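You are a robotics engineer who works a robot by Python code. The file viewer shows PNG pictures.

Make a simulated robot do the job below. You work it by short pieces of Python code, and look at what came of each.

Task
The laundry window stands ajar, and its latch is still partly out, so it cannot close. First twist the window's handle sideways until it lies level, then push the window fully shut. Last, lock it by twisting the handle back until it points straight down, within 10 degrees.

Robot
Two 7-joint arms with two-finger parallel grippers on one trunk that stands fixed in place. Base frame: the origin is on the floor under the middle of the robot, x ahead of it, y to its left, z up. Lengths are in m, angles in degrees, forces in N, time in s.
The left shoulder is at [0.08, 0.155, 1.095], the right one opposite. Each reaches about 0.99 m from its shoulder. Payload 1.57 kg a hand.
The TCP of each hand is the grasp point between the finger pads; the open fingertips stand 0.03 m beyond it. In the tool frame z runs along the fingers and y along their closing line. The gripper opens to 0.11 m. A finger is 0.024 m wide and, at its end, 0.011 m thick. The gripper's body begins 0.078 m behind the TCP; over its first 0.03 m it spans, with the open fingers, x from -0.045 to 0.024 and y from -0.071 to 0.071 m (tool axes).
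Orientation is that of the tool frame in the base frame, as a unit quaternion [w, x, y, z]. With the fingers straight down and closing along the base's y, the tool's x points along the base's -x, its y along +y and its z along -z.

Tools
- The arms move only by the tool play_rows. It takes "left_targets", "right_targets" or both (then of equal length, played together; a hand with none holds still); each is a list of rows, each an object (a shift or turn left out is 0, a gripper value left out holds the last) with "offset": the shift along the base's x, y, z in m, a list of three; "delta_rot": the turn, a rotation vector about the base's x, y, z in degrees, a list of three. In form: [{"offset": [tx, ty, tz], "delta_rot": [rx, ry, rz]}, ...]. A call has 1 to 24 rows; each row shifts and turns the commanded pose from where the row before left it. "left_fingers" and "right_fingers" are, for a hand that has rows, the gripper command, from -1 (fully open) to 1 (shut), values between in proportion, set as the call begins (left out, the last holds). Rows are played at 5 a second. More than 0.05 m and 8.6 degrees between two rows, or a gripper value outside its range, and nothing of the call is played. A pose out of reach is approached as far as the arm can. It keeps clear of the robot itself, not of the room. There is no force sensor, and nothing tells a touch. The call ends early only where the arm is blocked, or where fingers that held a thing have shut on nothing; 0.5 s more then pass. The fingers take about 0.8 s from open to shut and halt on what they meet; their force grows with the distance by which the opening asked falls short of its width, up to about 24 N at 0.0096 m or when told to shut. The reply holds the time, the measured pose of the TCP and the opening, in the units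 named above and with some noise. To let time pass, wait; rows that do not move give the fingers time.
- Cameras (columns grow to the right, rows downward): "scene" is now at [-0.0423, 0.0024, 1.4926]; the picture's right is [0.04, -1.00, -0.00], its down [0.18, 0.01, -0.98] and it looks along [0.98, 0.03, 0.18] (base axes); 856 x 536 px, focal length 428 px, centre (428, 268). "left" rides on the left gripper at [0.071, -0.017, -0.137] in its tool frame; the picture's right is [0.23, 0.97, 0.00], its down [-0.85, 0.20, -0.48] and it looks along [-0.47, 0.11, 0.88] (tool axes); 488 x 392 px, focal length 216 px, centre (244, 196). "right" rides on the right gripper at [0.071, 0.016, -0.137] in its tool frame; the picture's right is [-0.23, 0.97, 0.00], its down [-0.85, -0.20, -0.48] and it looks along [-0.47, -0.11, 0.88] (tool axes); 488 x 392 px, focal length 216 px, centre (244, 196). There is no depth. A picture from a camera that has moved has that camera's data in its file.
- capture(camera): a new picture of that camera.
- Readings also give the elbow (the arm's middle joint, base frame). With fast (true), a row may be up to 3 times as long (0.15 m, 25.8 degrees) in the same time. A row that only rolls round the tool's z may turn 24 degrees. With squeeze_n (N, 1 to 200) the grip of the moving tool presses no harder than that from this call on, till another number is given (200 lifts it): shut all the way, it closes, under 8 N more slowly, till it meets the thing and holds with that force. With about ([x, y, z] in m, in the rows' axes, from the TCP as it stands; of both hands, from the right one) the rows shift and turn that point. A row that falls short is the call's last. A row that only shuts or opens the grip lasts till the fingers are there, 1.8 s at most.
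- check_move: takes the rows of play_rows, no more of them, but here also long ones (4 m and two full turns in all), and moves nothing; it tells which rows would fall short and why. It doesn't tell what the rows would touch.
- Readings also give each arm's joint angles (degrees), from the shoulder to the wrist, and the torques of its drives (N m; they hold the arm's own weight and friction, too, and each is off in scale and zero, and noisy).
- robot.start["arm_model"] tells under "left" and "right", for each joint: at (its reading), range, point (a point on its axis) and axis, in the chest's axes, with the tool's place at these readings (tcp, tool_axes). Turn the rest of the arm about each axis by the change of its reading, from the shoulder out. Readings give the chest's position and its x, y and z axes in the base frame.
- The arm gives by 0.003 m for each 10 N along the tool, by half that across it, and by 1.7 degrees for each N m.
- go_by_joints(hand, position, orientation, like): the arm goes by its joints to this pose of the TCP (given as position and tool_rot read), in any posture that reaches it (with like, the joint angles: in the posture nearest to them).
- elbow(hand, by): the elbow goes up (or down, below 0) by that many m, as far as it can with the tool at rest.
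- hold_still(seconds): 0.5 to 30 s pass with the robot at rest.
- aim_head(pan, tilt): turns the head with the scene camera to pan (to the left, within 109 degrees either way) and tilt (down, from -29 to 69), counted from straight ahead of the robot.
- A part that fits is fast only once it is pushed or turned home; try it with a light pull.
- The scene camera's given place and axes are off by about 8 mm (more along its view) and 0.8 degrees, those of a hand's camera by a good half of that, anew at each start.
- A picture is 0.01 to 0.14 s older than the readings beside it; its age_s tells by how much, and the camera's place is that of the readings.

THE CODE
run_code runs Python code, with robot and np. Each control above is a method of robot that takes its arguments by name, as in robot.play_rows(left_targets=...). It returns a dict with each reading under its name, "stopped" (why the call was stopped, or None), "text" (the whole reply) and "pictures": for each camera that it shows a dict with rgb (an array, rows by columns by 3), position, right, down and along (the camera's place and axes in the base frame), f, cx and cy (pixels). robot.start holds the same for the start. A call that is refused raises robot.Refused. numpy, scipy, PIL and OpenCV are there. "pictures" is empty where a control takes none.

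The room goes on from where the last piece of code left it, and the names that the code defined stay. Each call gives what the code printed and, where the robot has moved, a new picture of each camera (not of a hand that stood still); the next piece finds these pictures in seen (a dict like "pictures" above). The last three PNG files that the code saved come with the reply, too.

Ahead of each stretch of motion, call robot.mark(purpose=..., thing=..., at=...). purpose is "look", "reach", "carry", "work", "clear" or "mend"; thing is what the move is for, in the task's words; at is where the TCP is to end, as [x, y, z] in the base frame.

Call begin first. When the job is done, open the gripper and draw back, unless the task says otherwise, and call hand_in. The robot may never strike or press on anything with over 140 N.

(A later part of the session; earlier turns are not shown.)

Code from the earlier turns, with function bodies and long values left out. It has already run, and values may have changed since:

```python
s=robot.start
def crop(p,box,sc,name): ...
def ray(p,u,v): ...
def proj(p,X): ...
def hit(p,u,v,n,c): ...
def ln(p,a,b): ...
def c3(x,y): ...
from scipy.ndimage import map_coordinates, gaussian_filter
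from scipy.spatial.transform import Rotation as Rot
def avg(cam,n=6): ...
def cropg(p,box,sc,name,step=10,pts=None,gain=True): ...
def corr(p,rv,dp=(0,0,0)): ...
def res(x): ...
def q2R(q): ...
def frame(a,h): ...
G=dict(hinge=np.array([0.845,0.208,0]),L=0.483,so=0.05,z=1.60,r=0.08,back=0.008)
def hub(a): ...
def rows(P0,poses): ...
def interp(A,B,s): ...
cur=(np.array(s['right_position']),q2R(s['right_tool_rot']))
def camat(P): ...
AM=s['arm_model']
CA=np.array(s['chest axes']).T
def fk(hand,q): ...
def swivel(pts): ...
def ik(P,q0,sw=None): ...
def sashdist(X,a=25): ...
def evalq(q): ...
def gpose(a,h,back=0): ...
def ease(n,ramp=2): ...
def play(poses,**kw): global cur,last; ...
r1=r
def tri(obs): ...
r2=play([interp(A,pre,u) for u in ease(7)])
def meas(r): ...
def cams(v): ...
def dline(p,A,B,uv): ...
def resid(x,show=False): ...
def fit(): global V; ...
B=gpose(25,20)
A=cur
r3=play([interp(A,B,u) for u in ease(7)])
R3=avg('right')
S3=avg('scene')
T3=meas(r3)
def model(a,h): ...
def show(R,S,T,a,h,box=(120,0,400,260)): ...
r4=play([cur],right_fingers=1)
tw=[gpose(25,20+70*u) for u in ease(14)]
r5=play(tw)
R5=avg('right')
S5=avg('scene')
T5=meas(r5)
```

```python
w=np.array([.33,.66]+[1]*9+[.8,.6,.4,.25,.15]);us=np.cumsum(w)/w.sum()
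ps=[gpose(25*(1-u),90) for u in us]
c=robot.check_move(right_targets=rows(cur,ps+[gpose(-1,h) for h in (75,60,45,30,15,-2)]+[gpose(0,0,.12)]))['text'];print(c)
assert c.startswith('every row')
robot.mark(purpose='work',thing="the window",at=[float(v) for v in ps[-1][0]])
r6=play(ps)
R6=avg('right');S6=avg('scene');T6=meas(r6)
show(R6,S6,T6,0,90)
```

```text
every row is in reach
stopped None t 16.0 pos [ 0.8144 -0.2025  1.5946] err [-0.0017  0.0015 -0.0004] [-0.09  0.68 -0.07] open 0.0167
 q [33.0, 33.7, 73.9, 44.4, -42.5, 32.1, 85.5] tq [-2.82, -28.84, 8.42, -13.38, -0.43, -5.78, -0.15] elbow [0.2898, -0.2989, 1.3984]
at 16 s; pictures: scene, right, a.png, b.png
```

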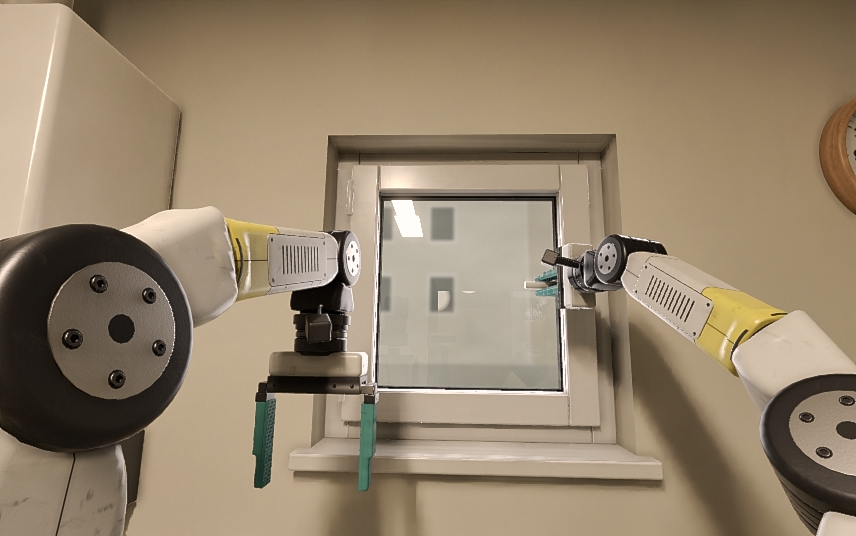

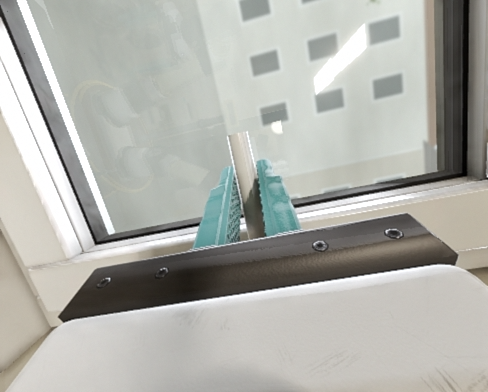

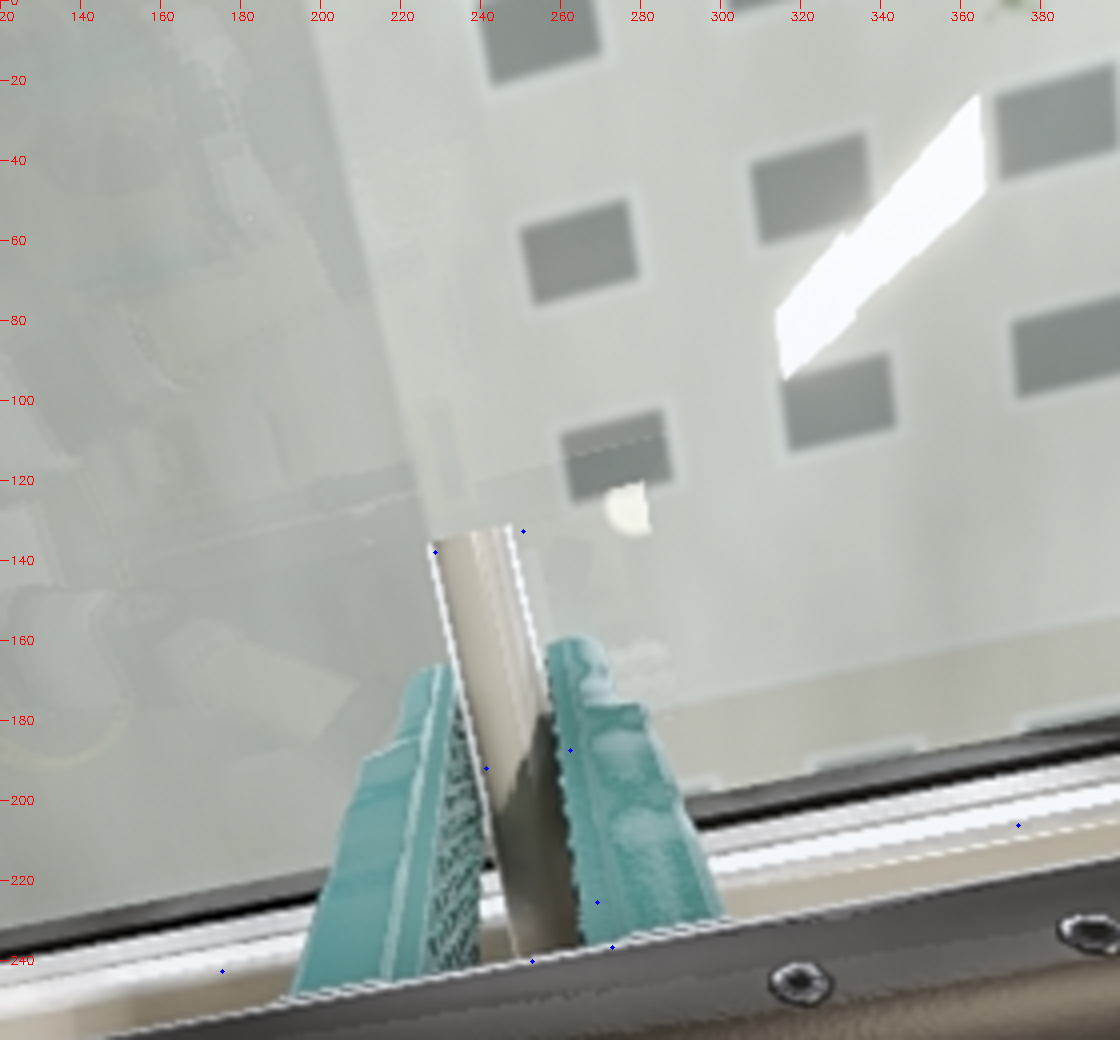

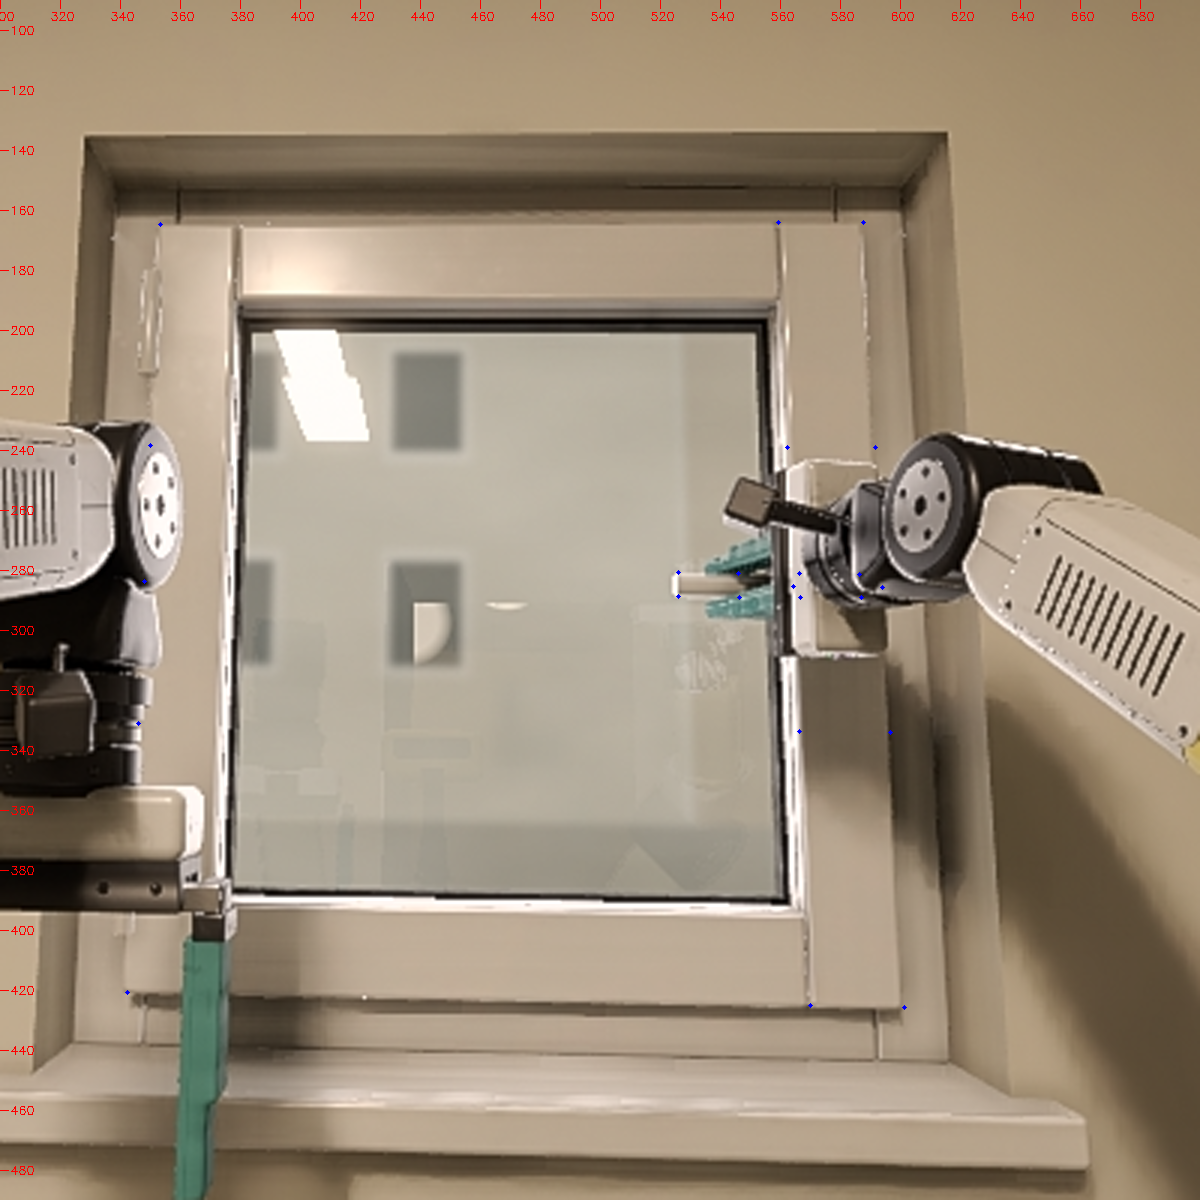

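```python
def jac(q):
    m=AM['right'];R=Rot.identity();T=np.zeros(3);axs=[]
    for i in range(7):
        ax=R.apply(m['axis'][i]);ax/=np.linalg.norm(ax);axs.append(CA@ax);R=Rot.from_rotvec(ax*np.radians(q[i]-m['at'][i]))*R
    p,Rt,pts=fk('right',q);axs=np.array(axs)
    return p,Rt,pts,axs
def gbasis(q):
    p,Rt,pts,axs=jac(q);B=[]
    for X,nj in ((pts[3],3),(pts[4],4),(pts[5],5),(p-Rt.apply([0,0,.12]),7)):
        B.append([np.cross(axs[i],X-pts[i])[2]*9.81 if i<nj else 0 for i in range(7)])
    return np.array(B).T
from scipy.optimize import nnls
fr=[s,r1,r2,r3];Bm=np.vstack([gbasis(r['right_joint angles']) for r in fr]);tq=np.concatenate([r['right_joint torques'] for r in fr])
ms,_=nnls(Bm,tq);print(ms,(Bm@ms-tq).reshape(-1,7).round(1))
def wrench(r):
    q=r['right_joint angles'];p,Rt,pts,axs=jac(q);e=np.array(r['right_joint torques'])-gbasis(q)@ms
    J=np.c_[np.cross(axs,p-pts),axs];sg=np.array([1,1.5,1,1,.3,.3,.15])
    x=np.linalg.lstsq(np.vstack([J/sg[:,None],np.diag([1/50]*3+[1/1.5]*3)]),np.r_[e/sg,np.zeros(6)],rcond=None)[0];return x.round(1)
for r in (r3,r4,r5,r6): print(wrench(r),r['chest position'])
def edge(p,a,b,sign,w=2.5,n=60):
    g=gaussian_filter(p['rgb'].astype(float).mean(2),.6);a=np.array(a,float);b=np.array(b,float);d=(b-a)/np.linalg.norm(b-a);nn=np.array([-d[1],d[0]]);ts=np.linspace(-w,w,51);P=[]
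    for u in np.linspace(0,1,n):
        c=a+(b-a)*u;X=c[None]+ts[:,None]*nn;v=map_coordinates(g,[X[:,1]-.5,X[:,0]-.5],order=3,prefilter=False);P.append(c+nn*ts[np.argmax(sign*np.gradient(v))])
    P=np.array(P);m=P.mean(0);dd=np.linalg.svd(P-m)[2];return m+dd[0]*((a-m)@dd[0]),m+dd[0]*((b-m)@dd[0]),((P-m)@dd[1]).std()
def sashang(S):
    Sx=cams(V)[0](S);o=[]
    for e1,e2 in [(((390,196),(548,196),-1),((385,387.5),(555,391),1)),(((335,135.3),(610,134),-1),((385,473),(655,480),-1))]:
        E=[edge(S,*e1),edge(S,*e2)];d=np.cross(ln(Sx,*E[0][:2]),ln(Sx,*E[1][:2]));o.append((round(float(np.degrees(np.arctan(d[0]/d[1]))),2),round(float(E[0][2]),2),round(float(E[1][2]),2)))
    return o
print('sash, wall',sashang(S6))
cropg(S6,(400,280,500,380),10,'a.png');cropg(S6,(540,380,650,470),10,'b.png')
```

```text
[0.0831 4.5287 0.     1.0701] [[ 0.1 -0.   0.1  0.1  0.  -0.1 -0.1]
 [-0.1 -0.4  0.1  0.1 -0.  -0.1 -0.1]
 [ 0.   0.4  0.7 -0.2  0.1  0.  -0.1]
 [-0.2  0.3  0.1 -0.2  0.1  0.  -0.2]]
[-0.5  0.  -1.  -0.  -0.5 -0.1] [0.0828, 0.0003, 1.0946]
[ 2.4 -1.3 -2.   0.1  0.  -0.3] [0.0826, 0.0004, 1.0946]
[-0.9  2.1 14.6  0.1 -0.7 -0.2] [0.0828, 0.0, 1.0951]
[ 7.5 -4.4 20.9 -0.3  0.5  0.5] [0.083, 0.0, 1.0951]
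sash, wall [(-0.16, 0.03, 0.19), (0.03, 0.14, 0.15)]
at 16 s; pictures: a.png, b.png
```

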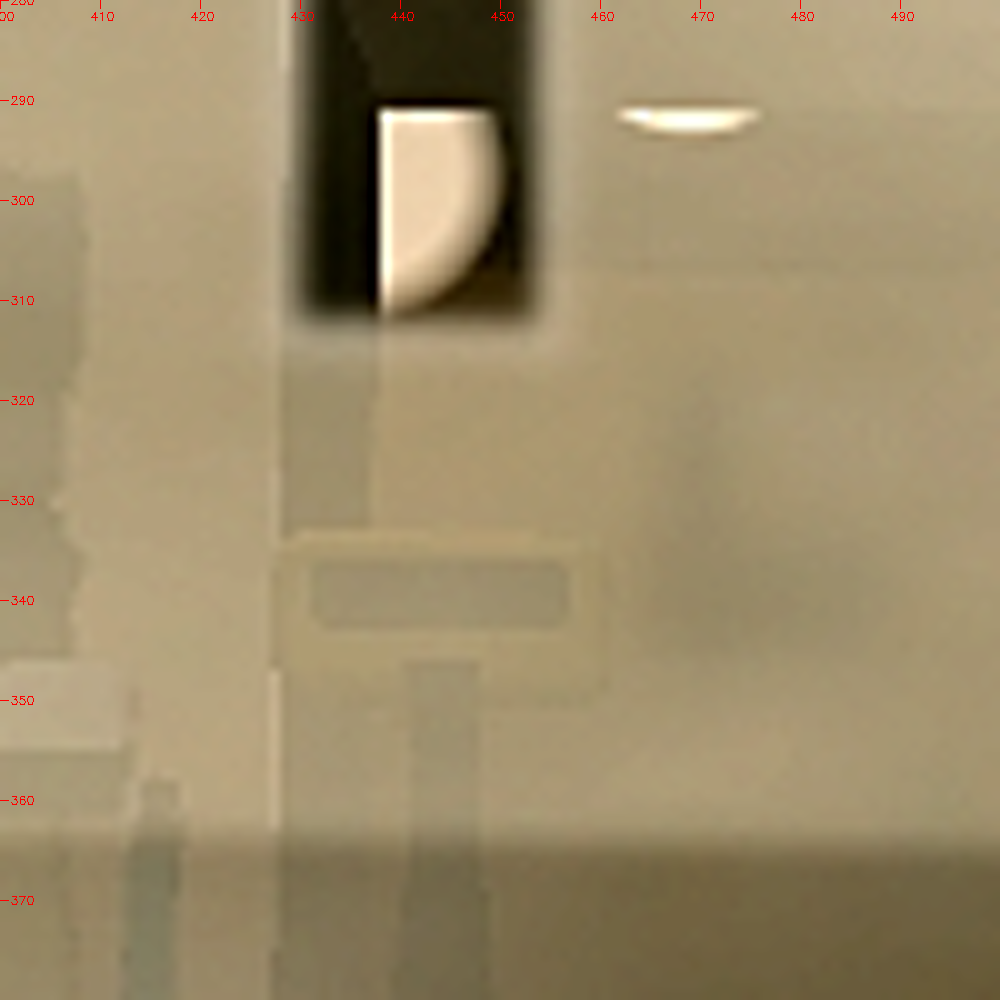

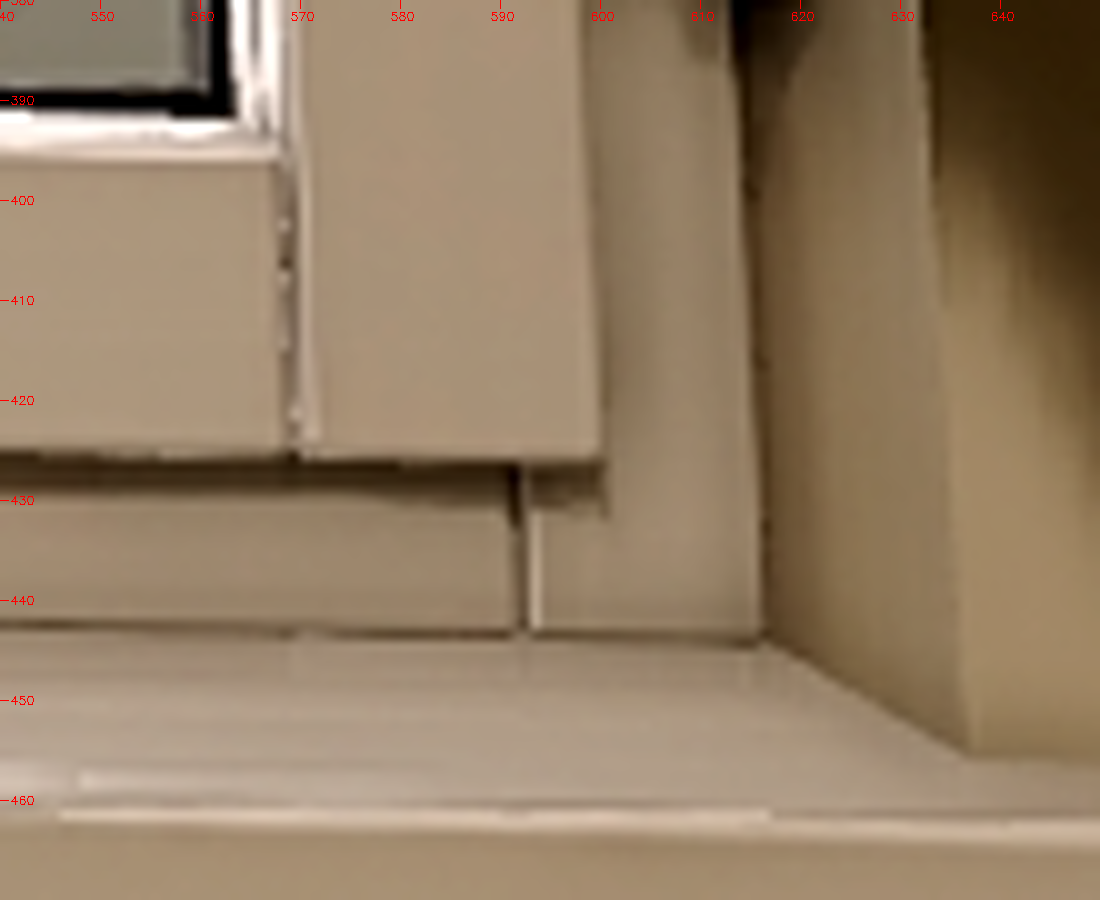

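```python
ps=[gpose(-0.22,89.5),gpose(-0.45,89)]
robot.mark(purpose='work',thing="the window",at=[float(v) for v in ps[-1][0]])
r7=play(ps);S7=avg('scene');R7=avg('right');T7=meas(r7)
def refl(S):
    a=edge(S,(438,294),(438,305),-1,w=5);b=edge(S,(429.5,285),(429.5,305),1,w=3);return round(a[0][0],2),round(b[0][0],2)
print(wrench(r7),sashang(S7),refl(S6),refl(S7))
lk=[gpose(-0.45,89*(1-u)) for u in ease(17)]
print(robot.check_move(right_targets=rows(cur,lk+[gpose(0,0,.12)]))['text'])
cropg(S7,(400,280,500,380),10,'a.png')
```

```text
stopped None t 16.6 pos [ 0.8146 -0.2027  1.5946] err [-0.0047  0.0017  0.001 ] [0.62 0.71 0.24] open 0.0167
 q [32.5, 34.5, 74.6, 43.2, -42.1, 33.0, 83.7] tq [-1.84, -24.72, 5.94, -12.14, -1.11, -5.61, -0.29] elbow [0.2978, -0.2943, 1.3926]
[16.3 -4.6 19.2 -0.4  0.4  0. ] [(-0.21, 0.06, 0.2), (0.01, 0.13, 0.15)] (np.float64(438.0), np.float64(429.89)) (np.float64(438.0), np.float64(429.69))
every row is in reach
at 17 s; pictures: scene, a.png
```

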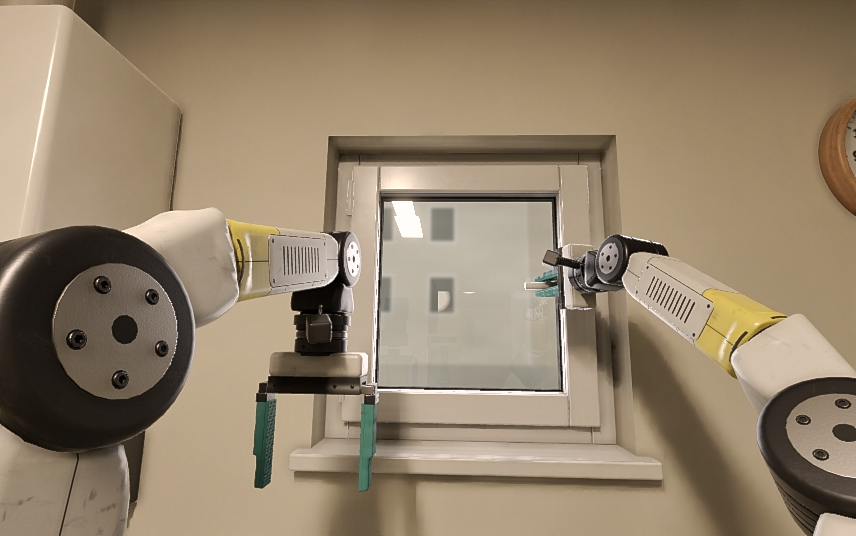

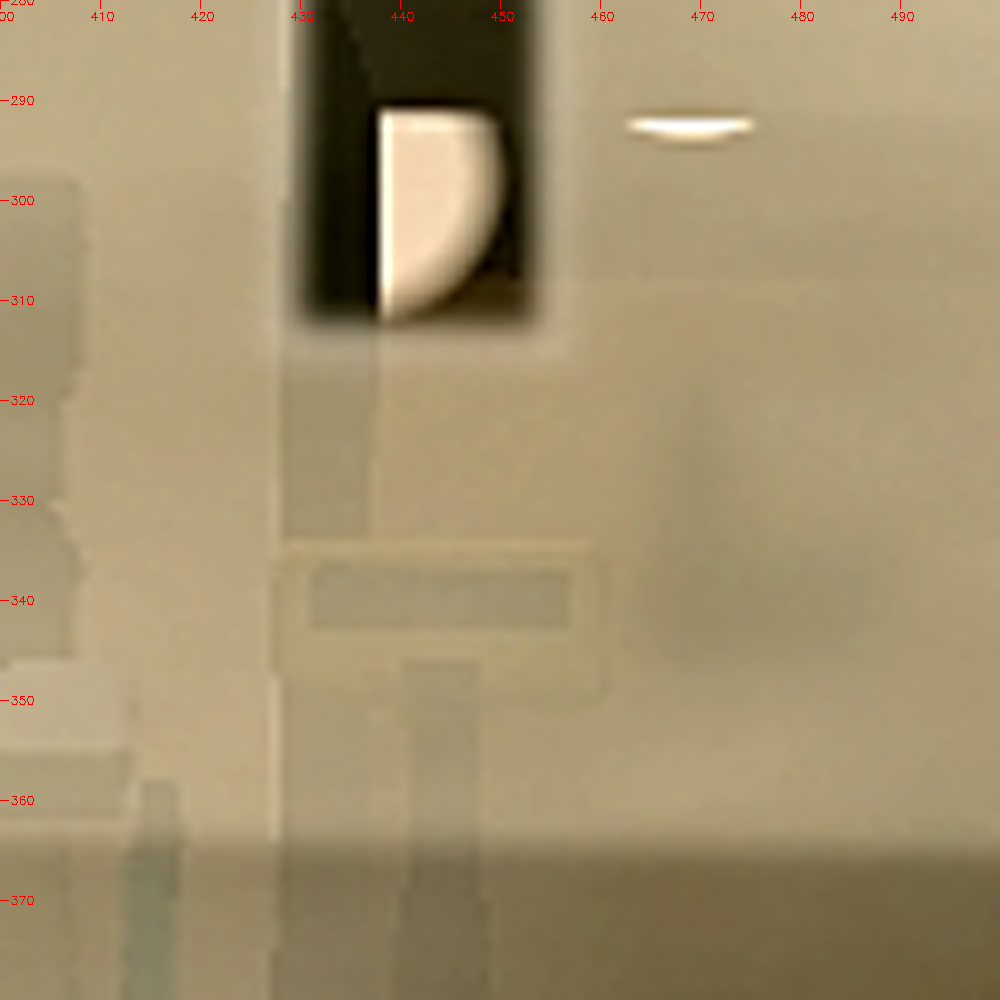

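```python
G['hinge']=G['hinge']+[0,0.001,0]
lk=[gpose(-0.45+0.25*u,89*(1-u)) for u in ease(17)]
c=robot.check_move(right_targets=rows(cur,lk+[gpose(0,0,.12)]))['text'];assert c.startswith('every row'),c
robot.mark(purpose='work',thing="the window's handle",at=[float(v) for v in lk[-1][0]])
r8=play(lk);S8=avg('scene');R8=avg('right');T8=meas(r8)
print(wrench(r8),sashang(S8),refl(S8))
show(R8,S8,T8,0,0)
```

```text
stopped None t 20.2 pos [ 0.8136 -0.2742  1.5184] err [-0.0042  0.0077  0.0021] [1.41 0.12 0.59] open 0.0182
 q [37.4, 33.8, 75.2, 48.5, -61.6, 44.9, 14.8] tq [3.2, -26.28, 3.8, -13.78, -3.54, -4.23, -0.38] elbow [0.2824, -0.3119, 1.3931]
[  7.4 -10.9  14.6  -0.6  -0.1  -0.6] [(-0.02, 0.03, 0.2), (0.01, 0.16, 0.15)] (np.float64(438.0), np.float64(429.93))
at 20 s; pictures: scene, right, a.png, b.png
```

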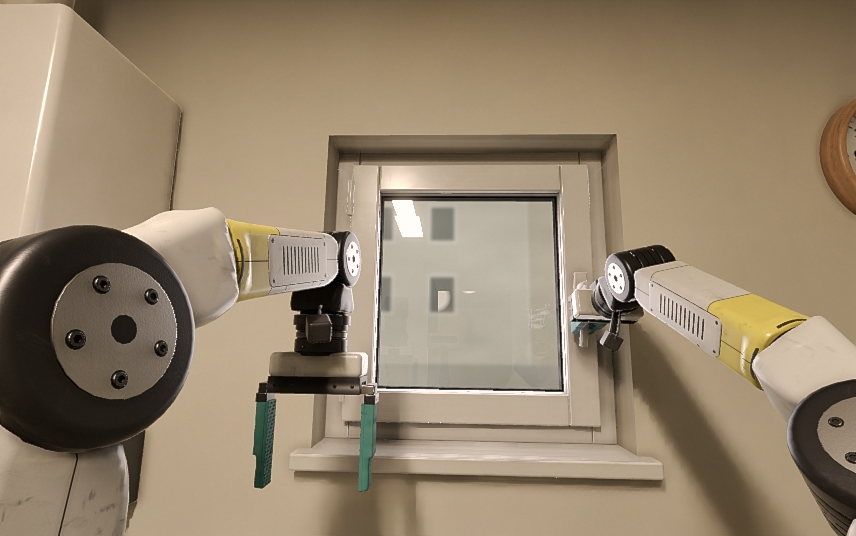

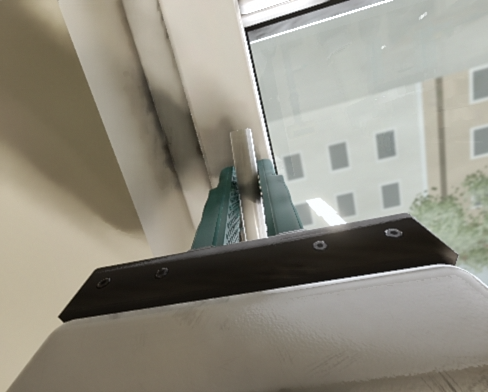

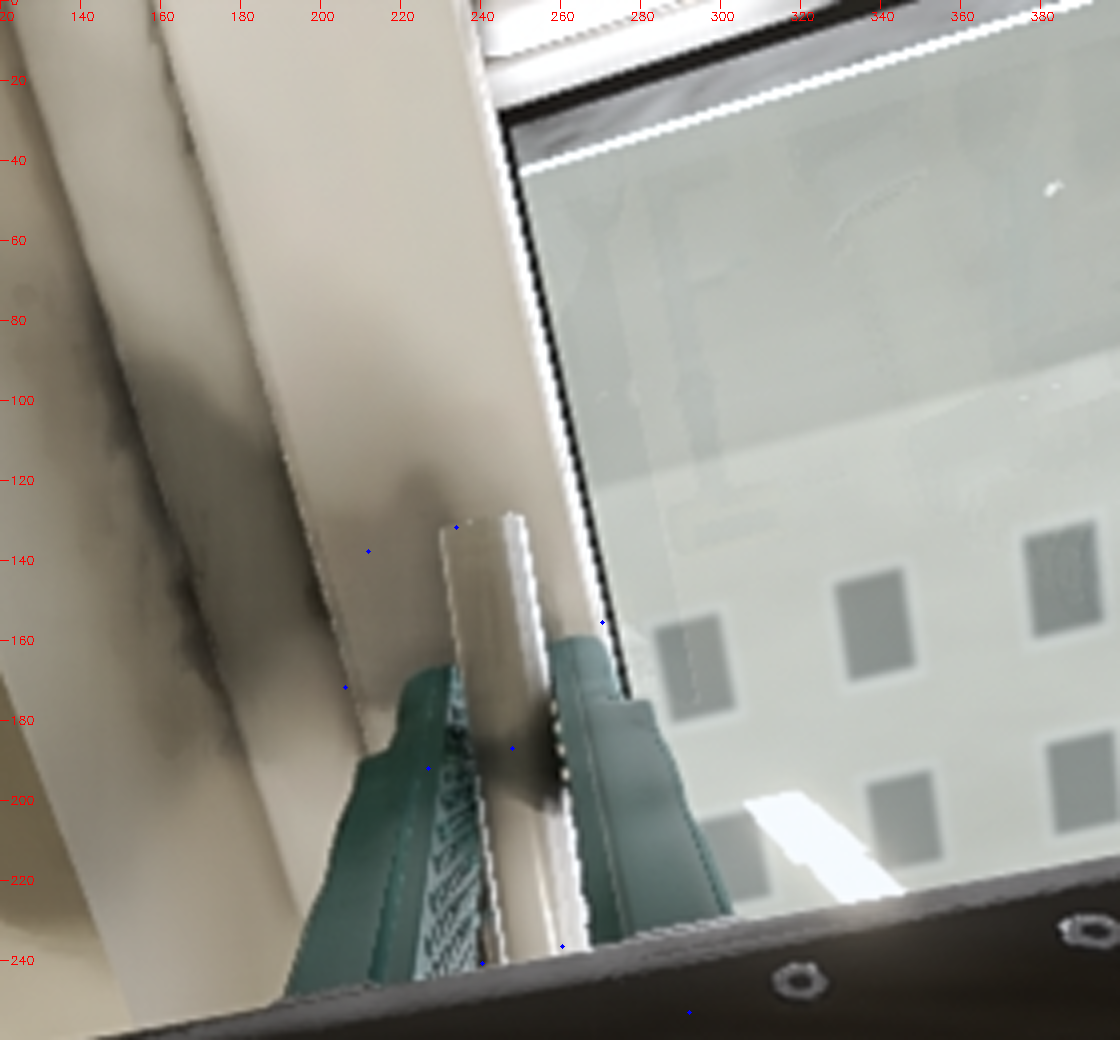

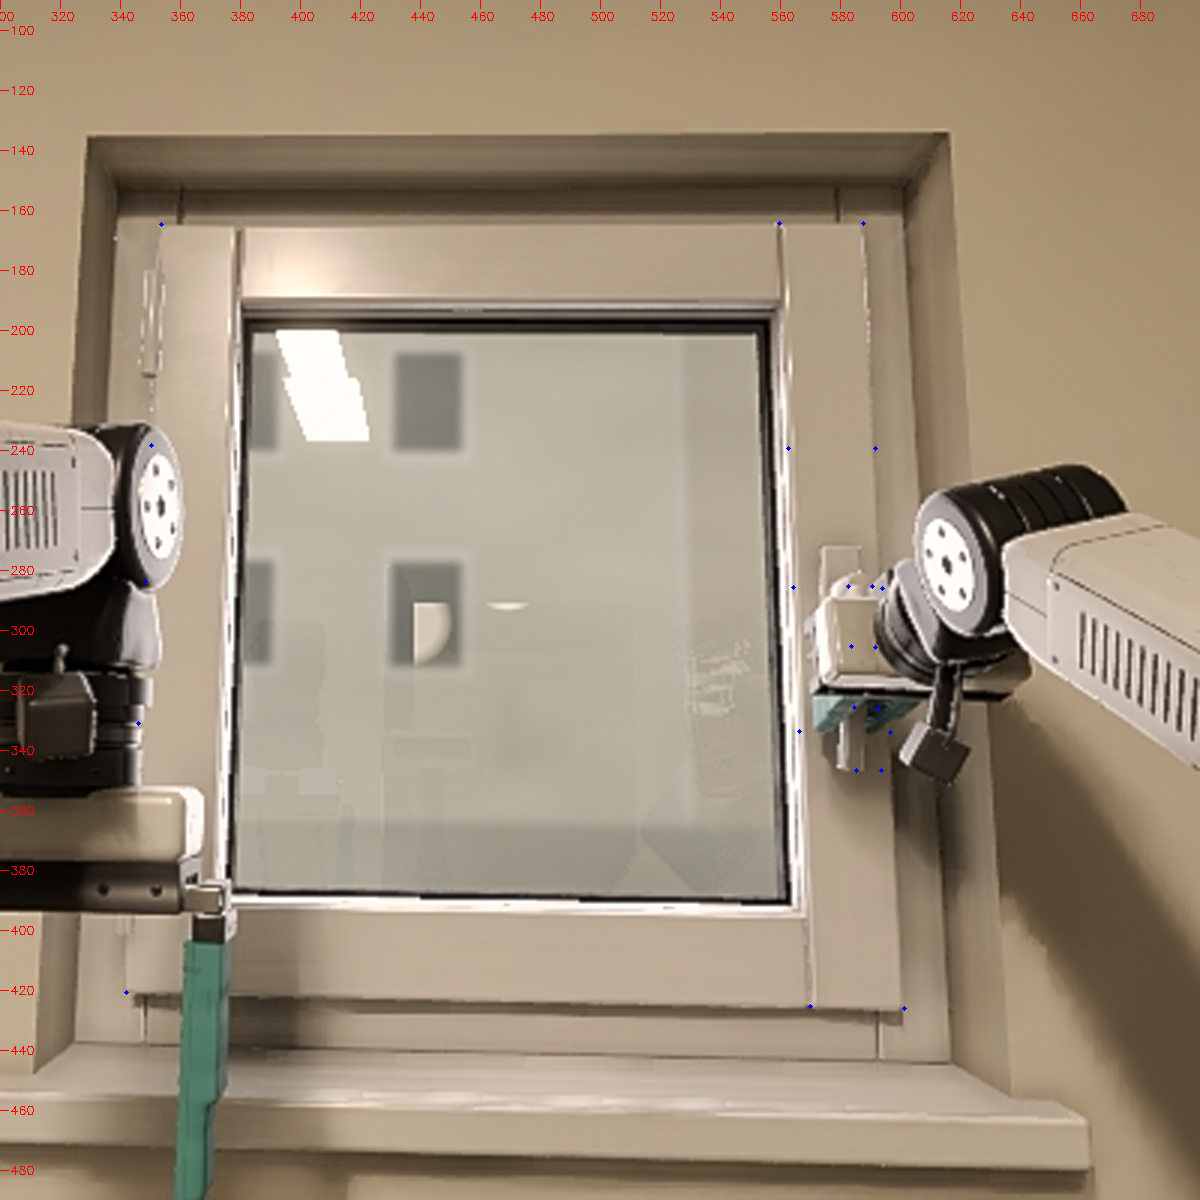

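```python
A=cur;B=(gpose(-0.1,-4.5)[0],gpose(-0.1,-1.8)[1])
robot.mark(purpose='work',thing="the window's handle",at=[float(v) for v in B[0]])
r9=play([interp(A,B,u) for u in (.35,.7,1)]);S9=avg('scene');R9=avg('right');T9=meas(r9)
print(wrench(r9),sashang(S9),refl(S9))
show(R9,S9,T9,0,0)
cropg(S9,(555,260,635,360),10,'b.png',10,pts=[proj(cams(V)[0](S9),X) for X in model(0,0)])
```

```text
stopped None t 21.1 pos [ 0.8129 -0.2814  1.5194] err [-0.004   0.0066  0.0029] [ 1.03 -0.03  0.9 ] open 0.0167
 q [37.9, 33.8, 75.2, 48.5, -61.8, 44.5, 12.7] tq [3.2, -24.95, 4.13, -14.36, -3.23, -3.89, -0.43] elbow [0.2797, -0.3124, 1.3949]
[  8.4 -12.2  15.4  -0.4   0.6   0. ] [(-0.03, 0.03, 0.2), (0.01, 0.15, 0.16)] (np.float64(438.0), np.float64(430.31))
at 21 s; pictures: scene, right, a.png, b.png
```

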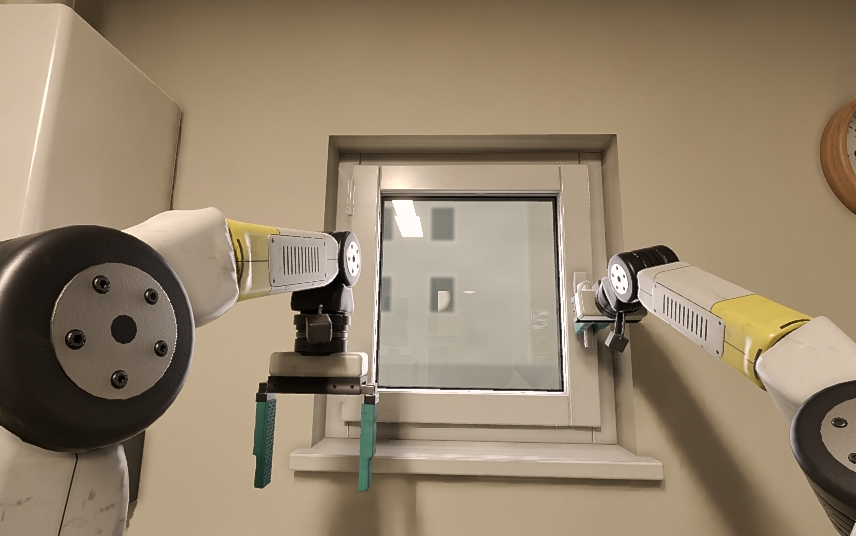

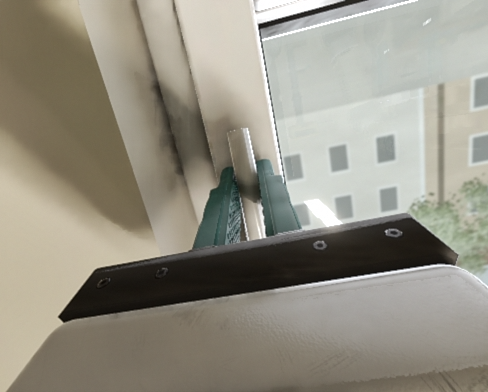

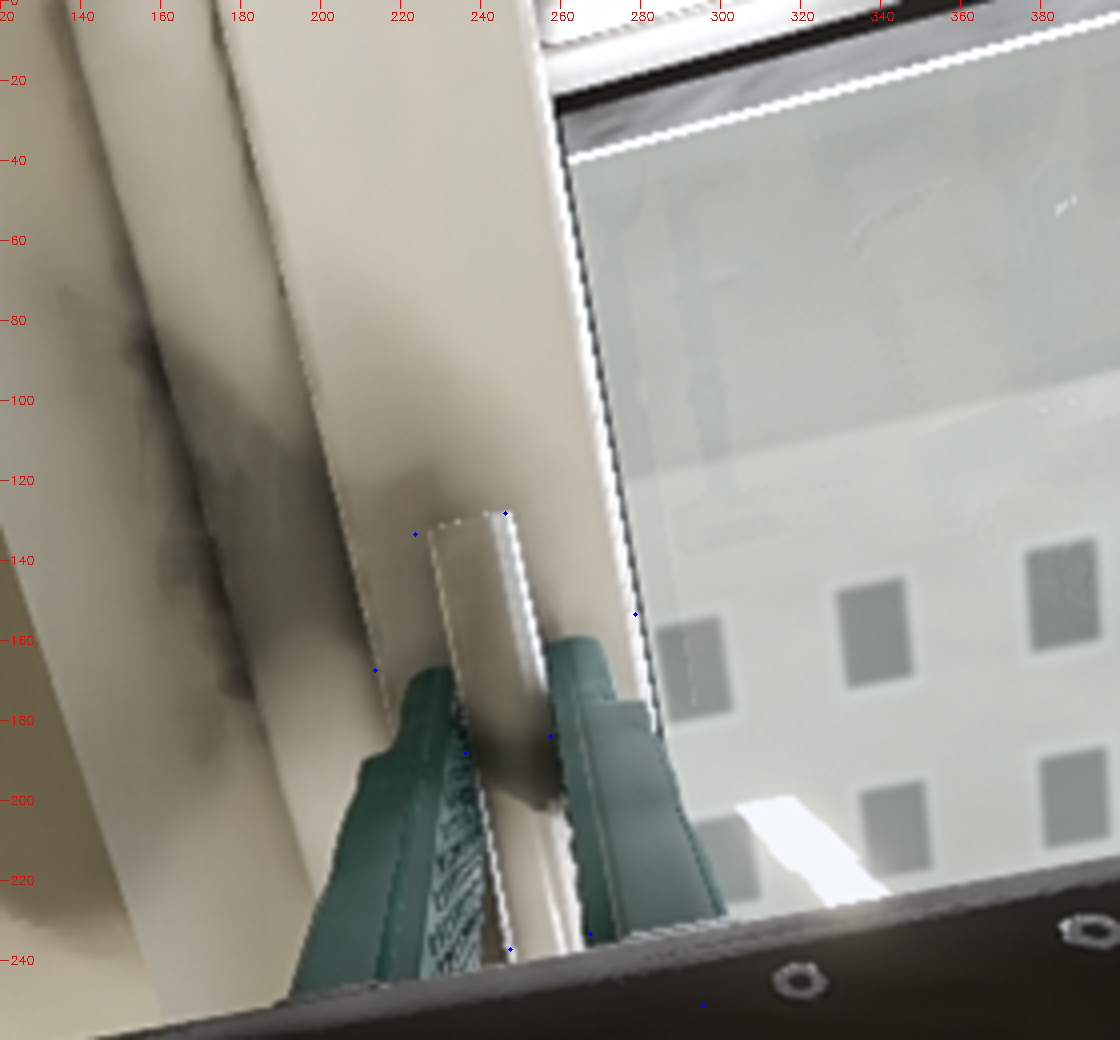

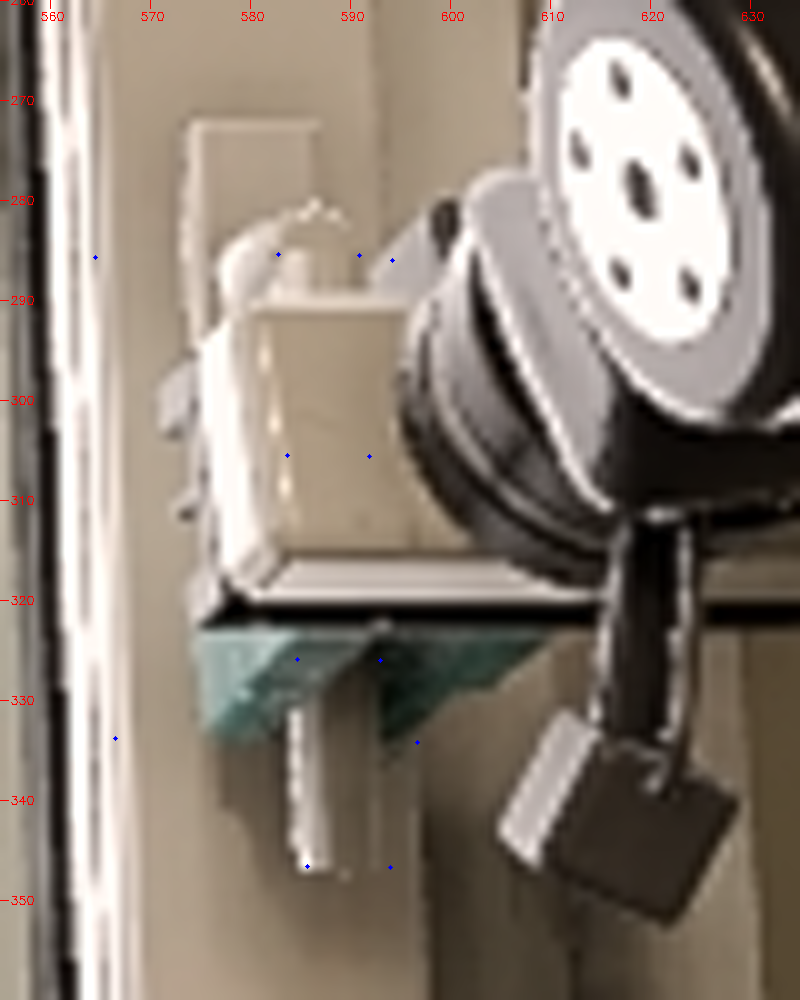

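```python
A=cur;M=(np.array([0.8135,-0.2822,1.518]),gpose(0,0)[1]);E=(M[0]+[-0.14,0,0.0],M[1])
out=[interp(M,E,u) for u in ease(7)]
c=robot.check_move(right_targets=rows(cur,[M]+out))['text'];assert c.startswith('every row'),c
robot.mark(purpose='clear',thing="the window's handle",at=[float(v) for v in E[0]])
r10=play([interp(A,M,u) for u in (.5,.8,1)],right_fingers=0.05)
if r10['right_opening']>0.03:
    r11=play(out);S11=avg('scene');R11=avg('right');T11=meas(r11)
    print(sashang(S11),refl(S11))
    show(R11,S11,T11,0,0)
    cropg(S11,(555,260,635,360),10,'b.png',10,pts=[proj(cams(V)[0](S11),X) for X in model(0,0)])
```

```text
stopped None t 22.3 pos [ 0.8124 -0.284   1.5196] err [-0.0011 -0.0018  0.0016] [-0.23 -0.05  0.11] open 0.0516
 q [38.0, 33.3, 74.5, 48.9, -62.0, 44.3, 14.2] tq [-2.94, -20.47, 5.03, -5.09, -0.28, -1.09, 0.14] elbow [0.2798, -0.3119, 1.396]
stopped None t 24.1 pos [ 0.6729 -0.2816  1.5178] err [-0.0006  0.0006 -0.0002] [ 0.25 -0.05  0.05] open 0.0516
 q [90.1, 19.5, 109.3, 80.5, -49.7, 34.5, 21.3] tq [-2.09, -8.5, 4.99, -8.09, -0.17, -1.01, 0.08] elbow [0.1168, -0.3295, 1.4454]
[(-0.84, 1.08, 0.2), (0.0, 0.13, 0.18)] (np.float64(438.0), np.float64(429.83))
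at 24 s; pictures: scene, right, a.png, b.png
```

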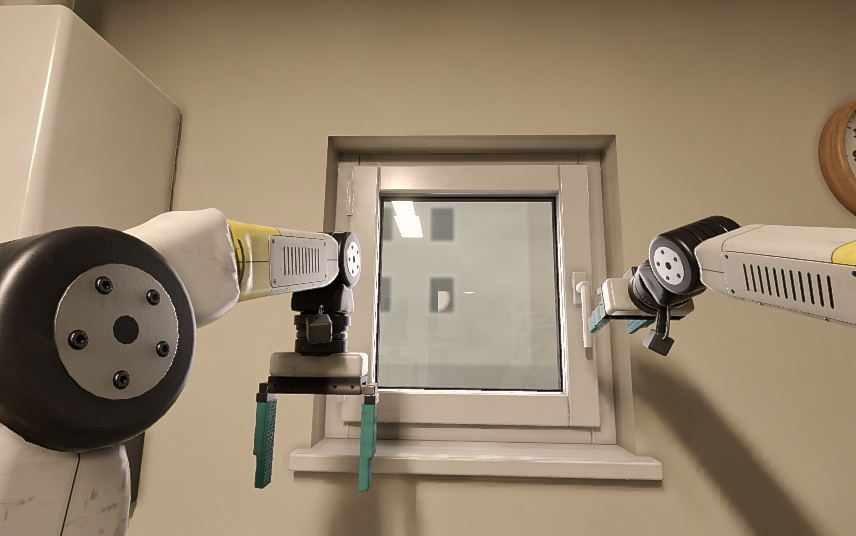

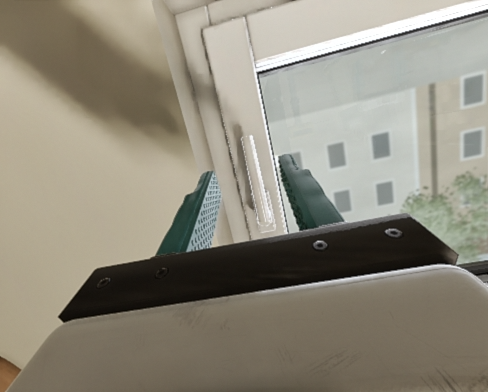

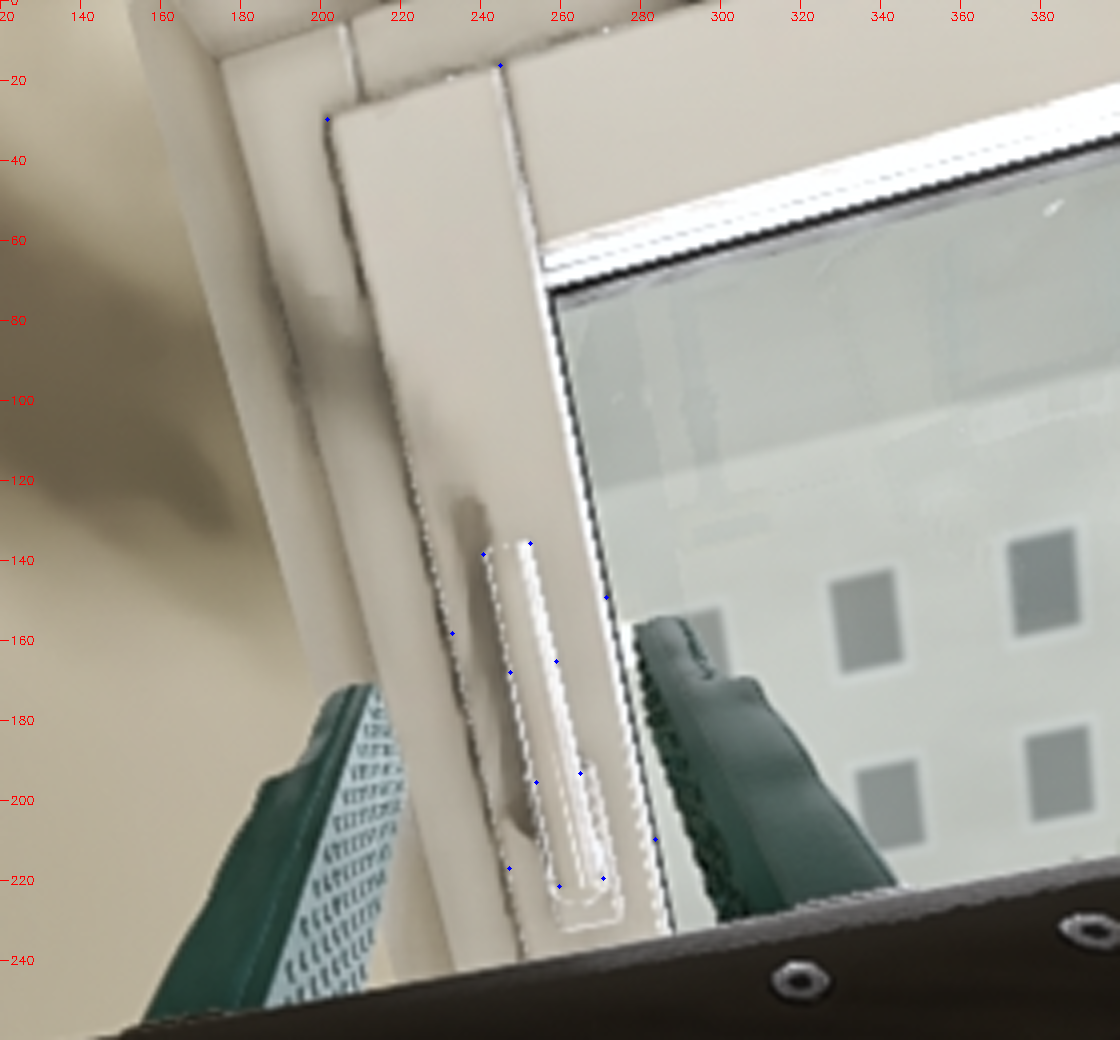

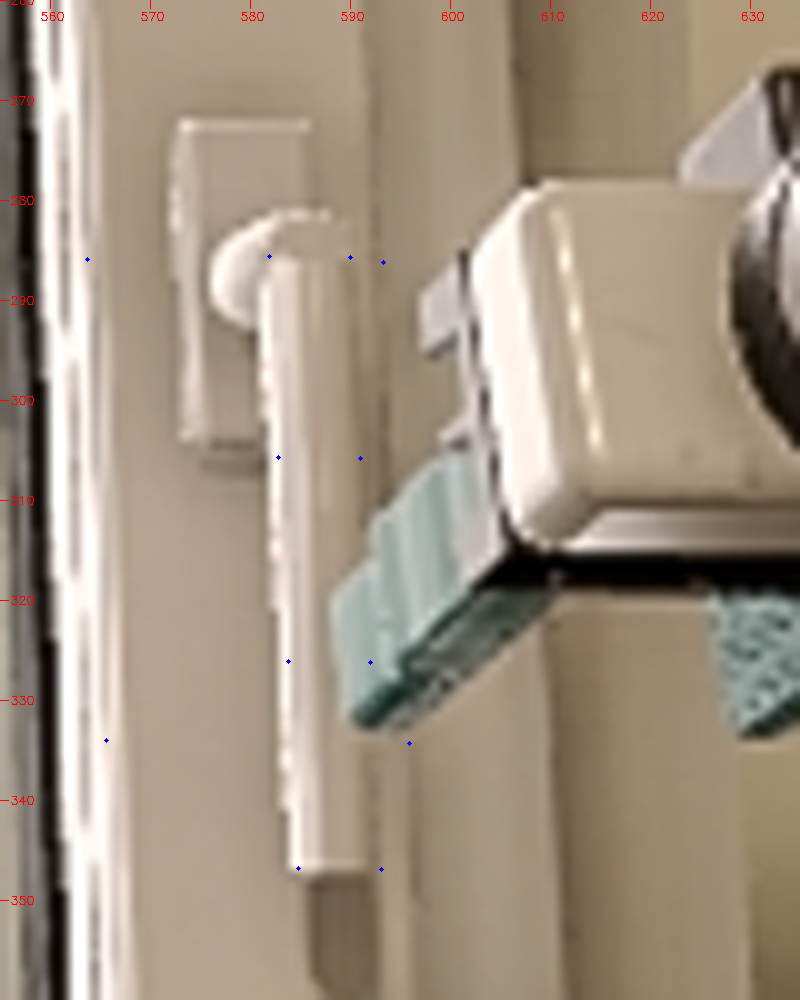

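Request:
hand_in()

```text
Handed in.
```

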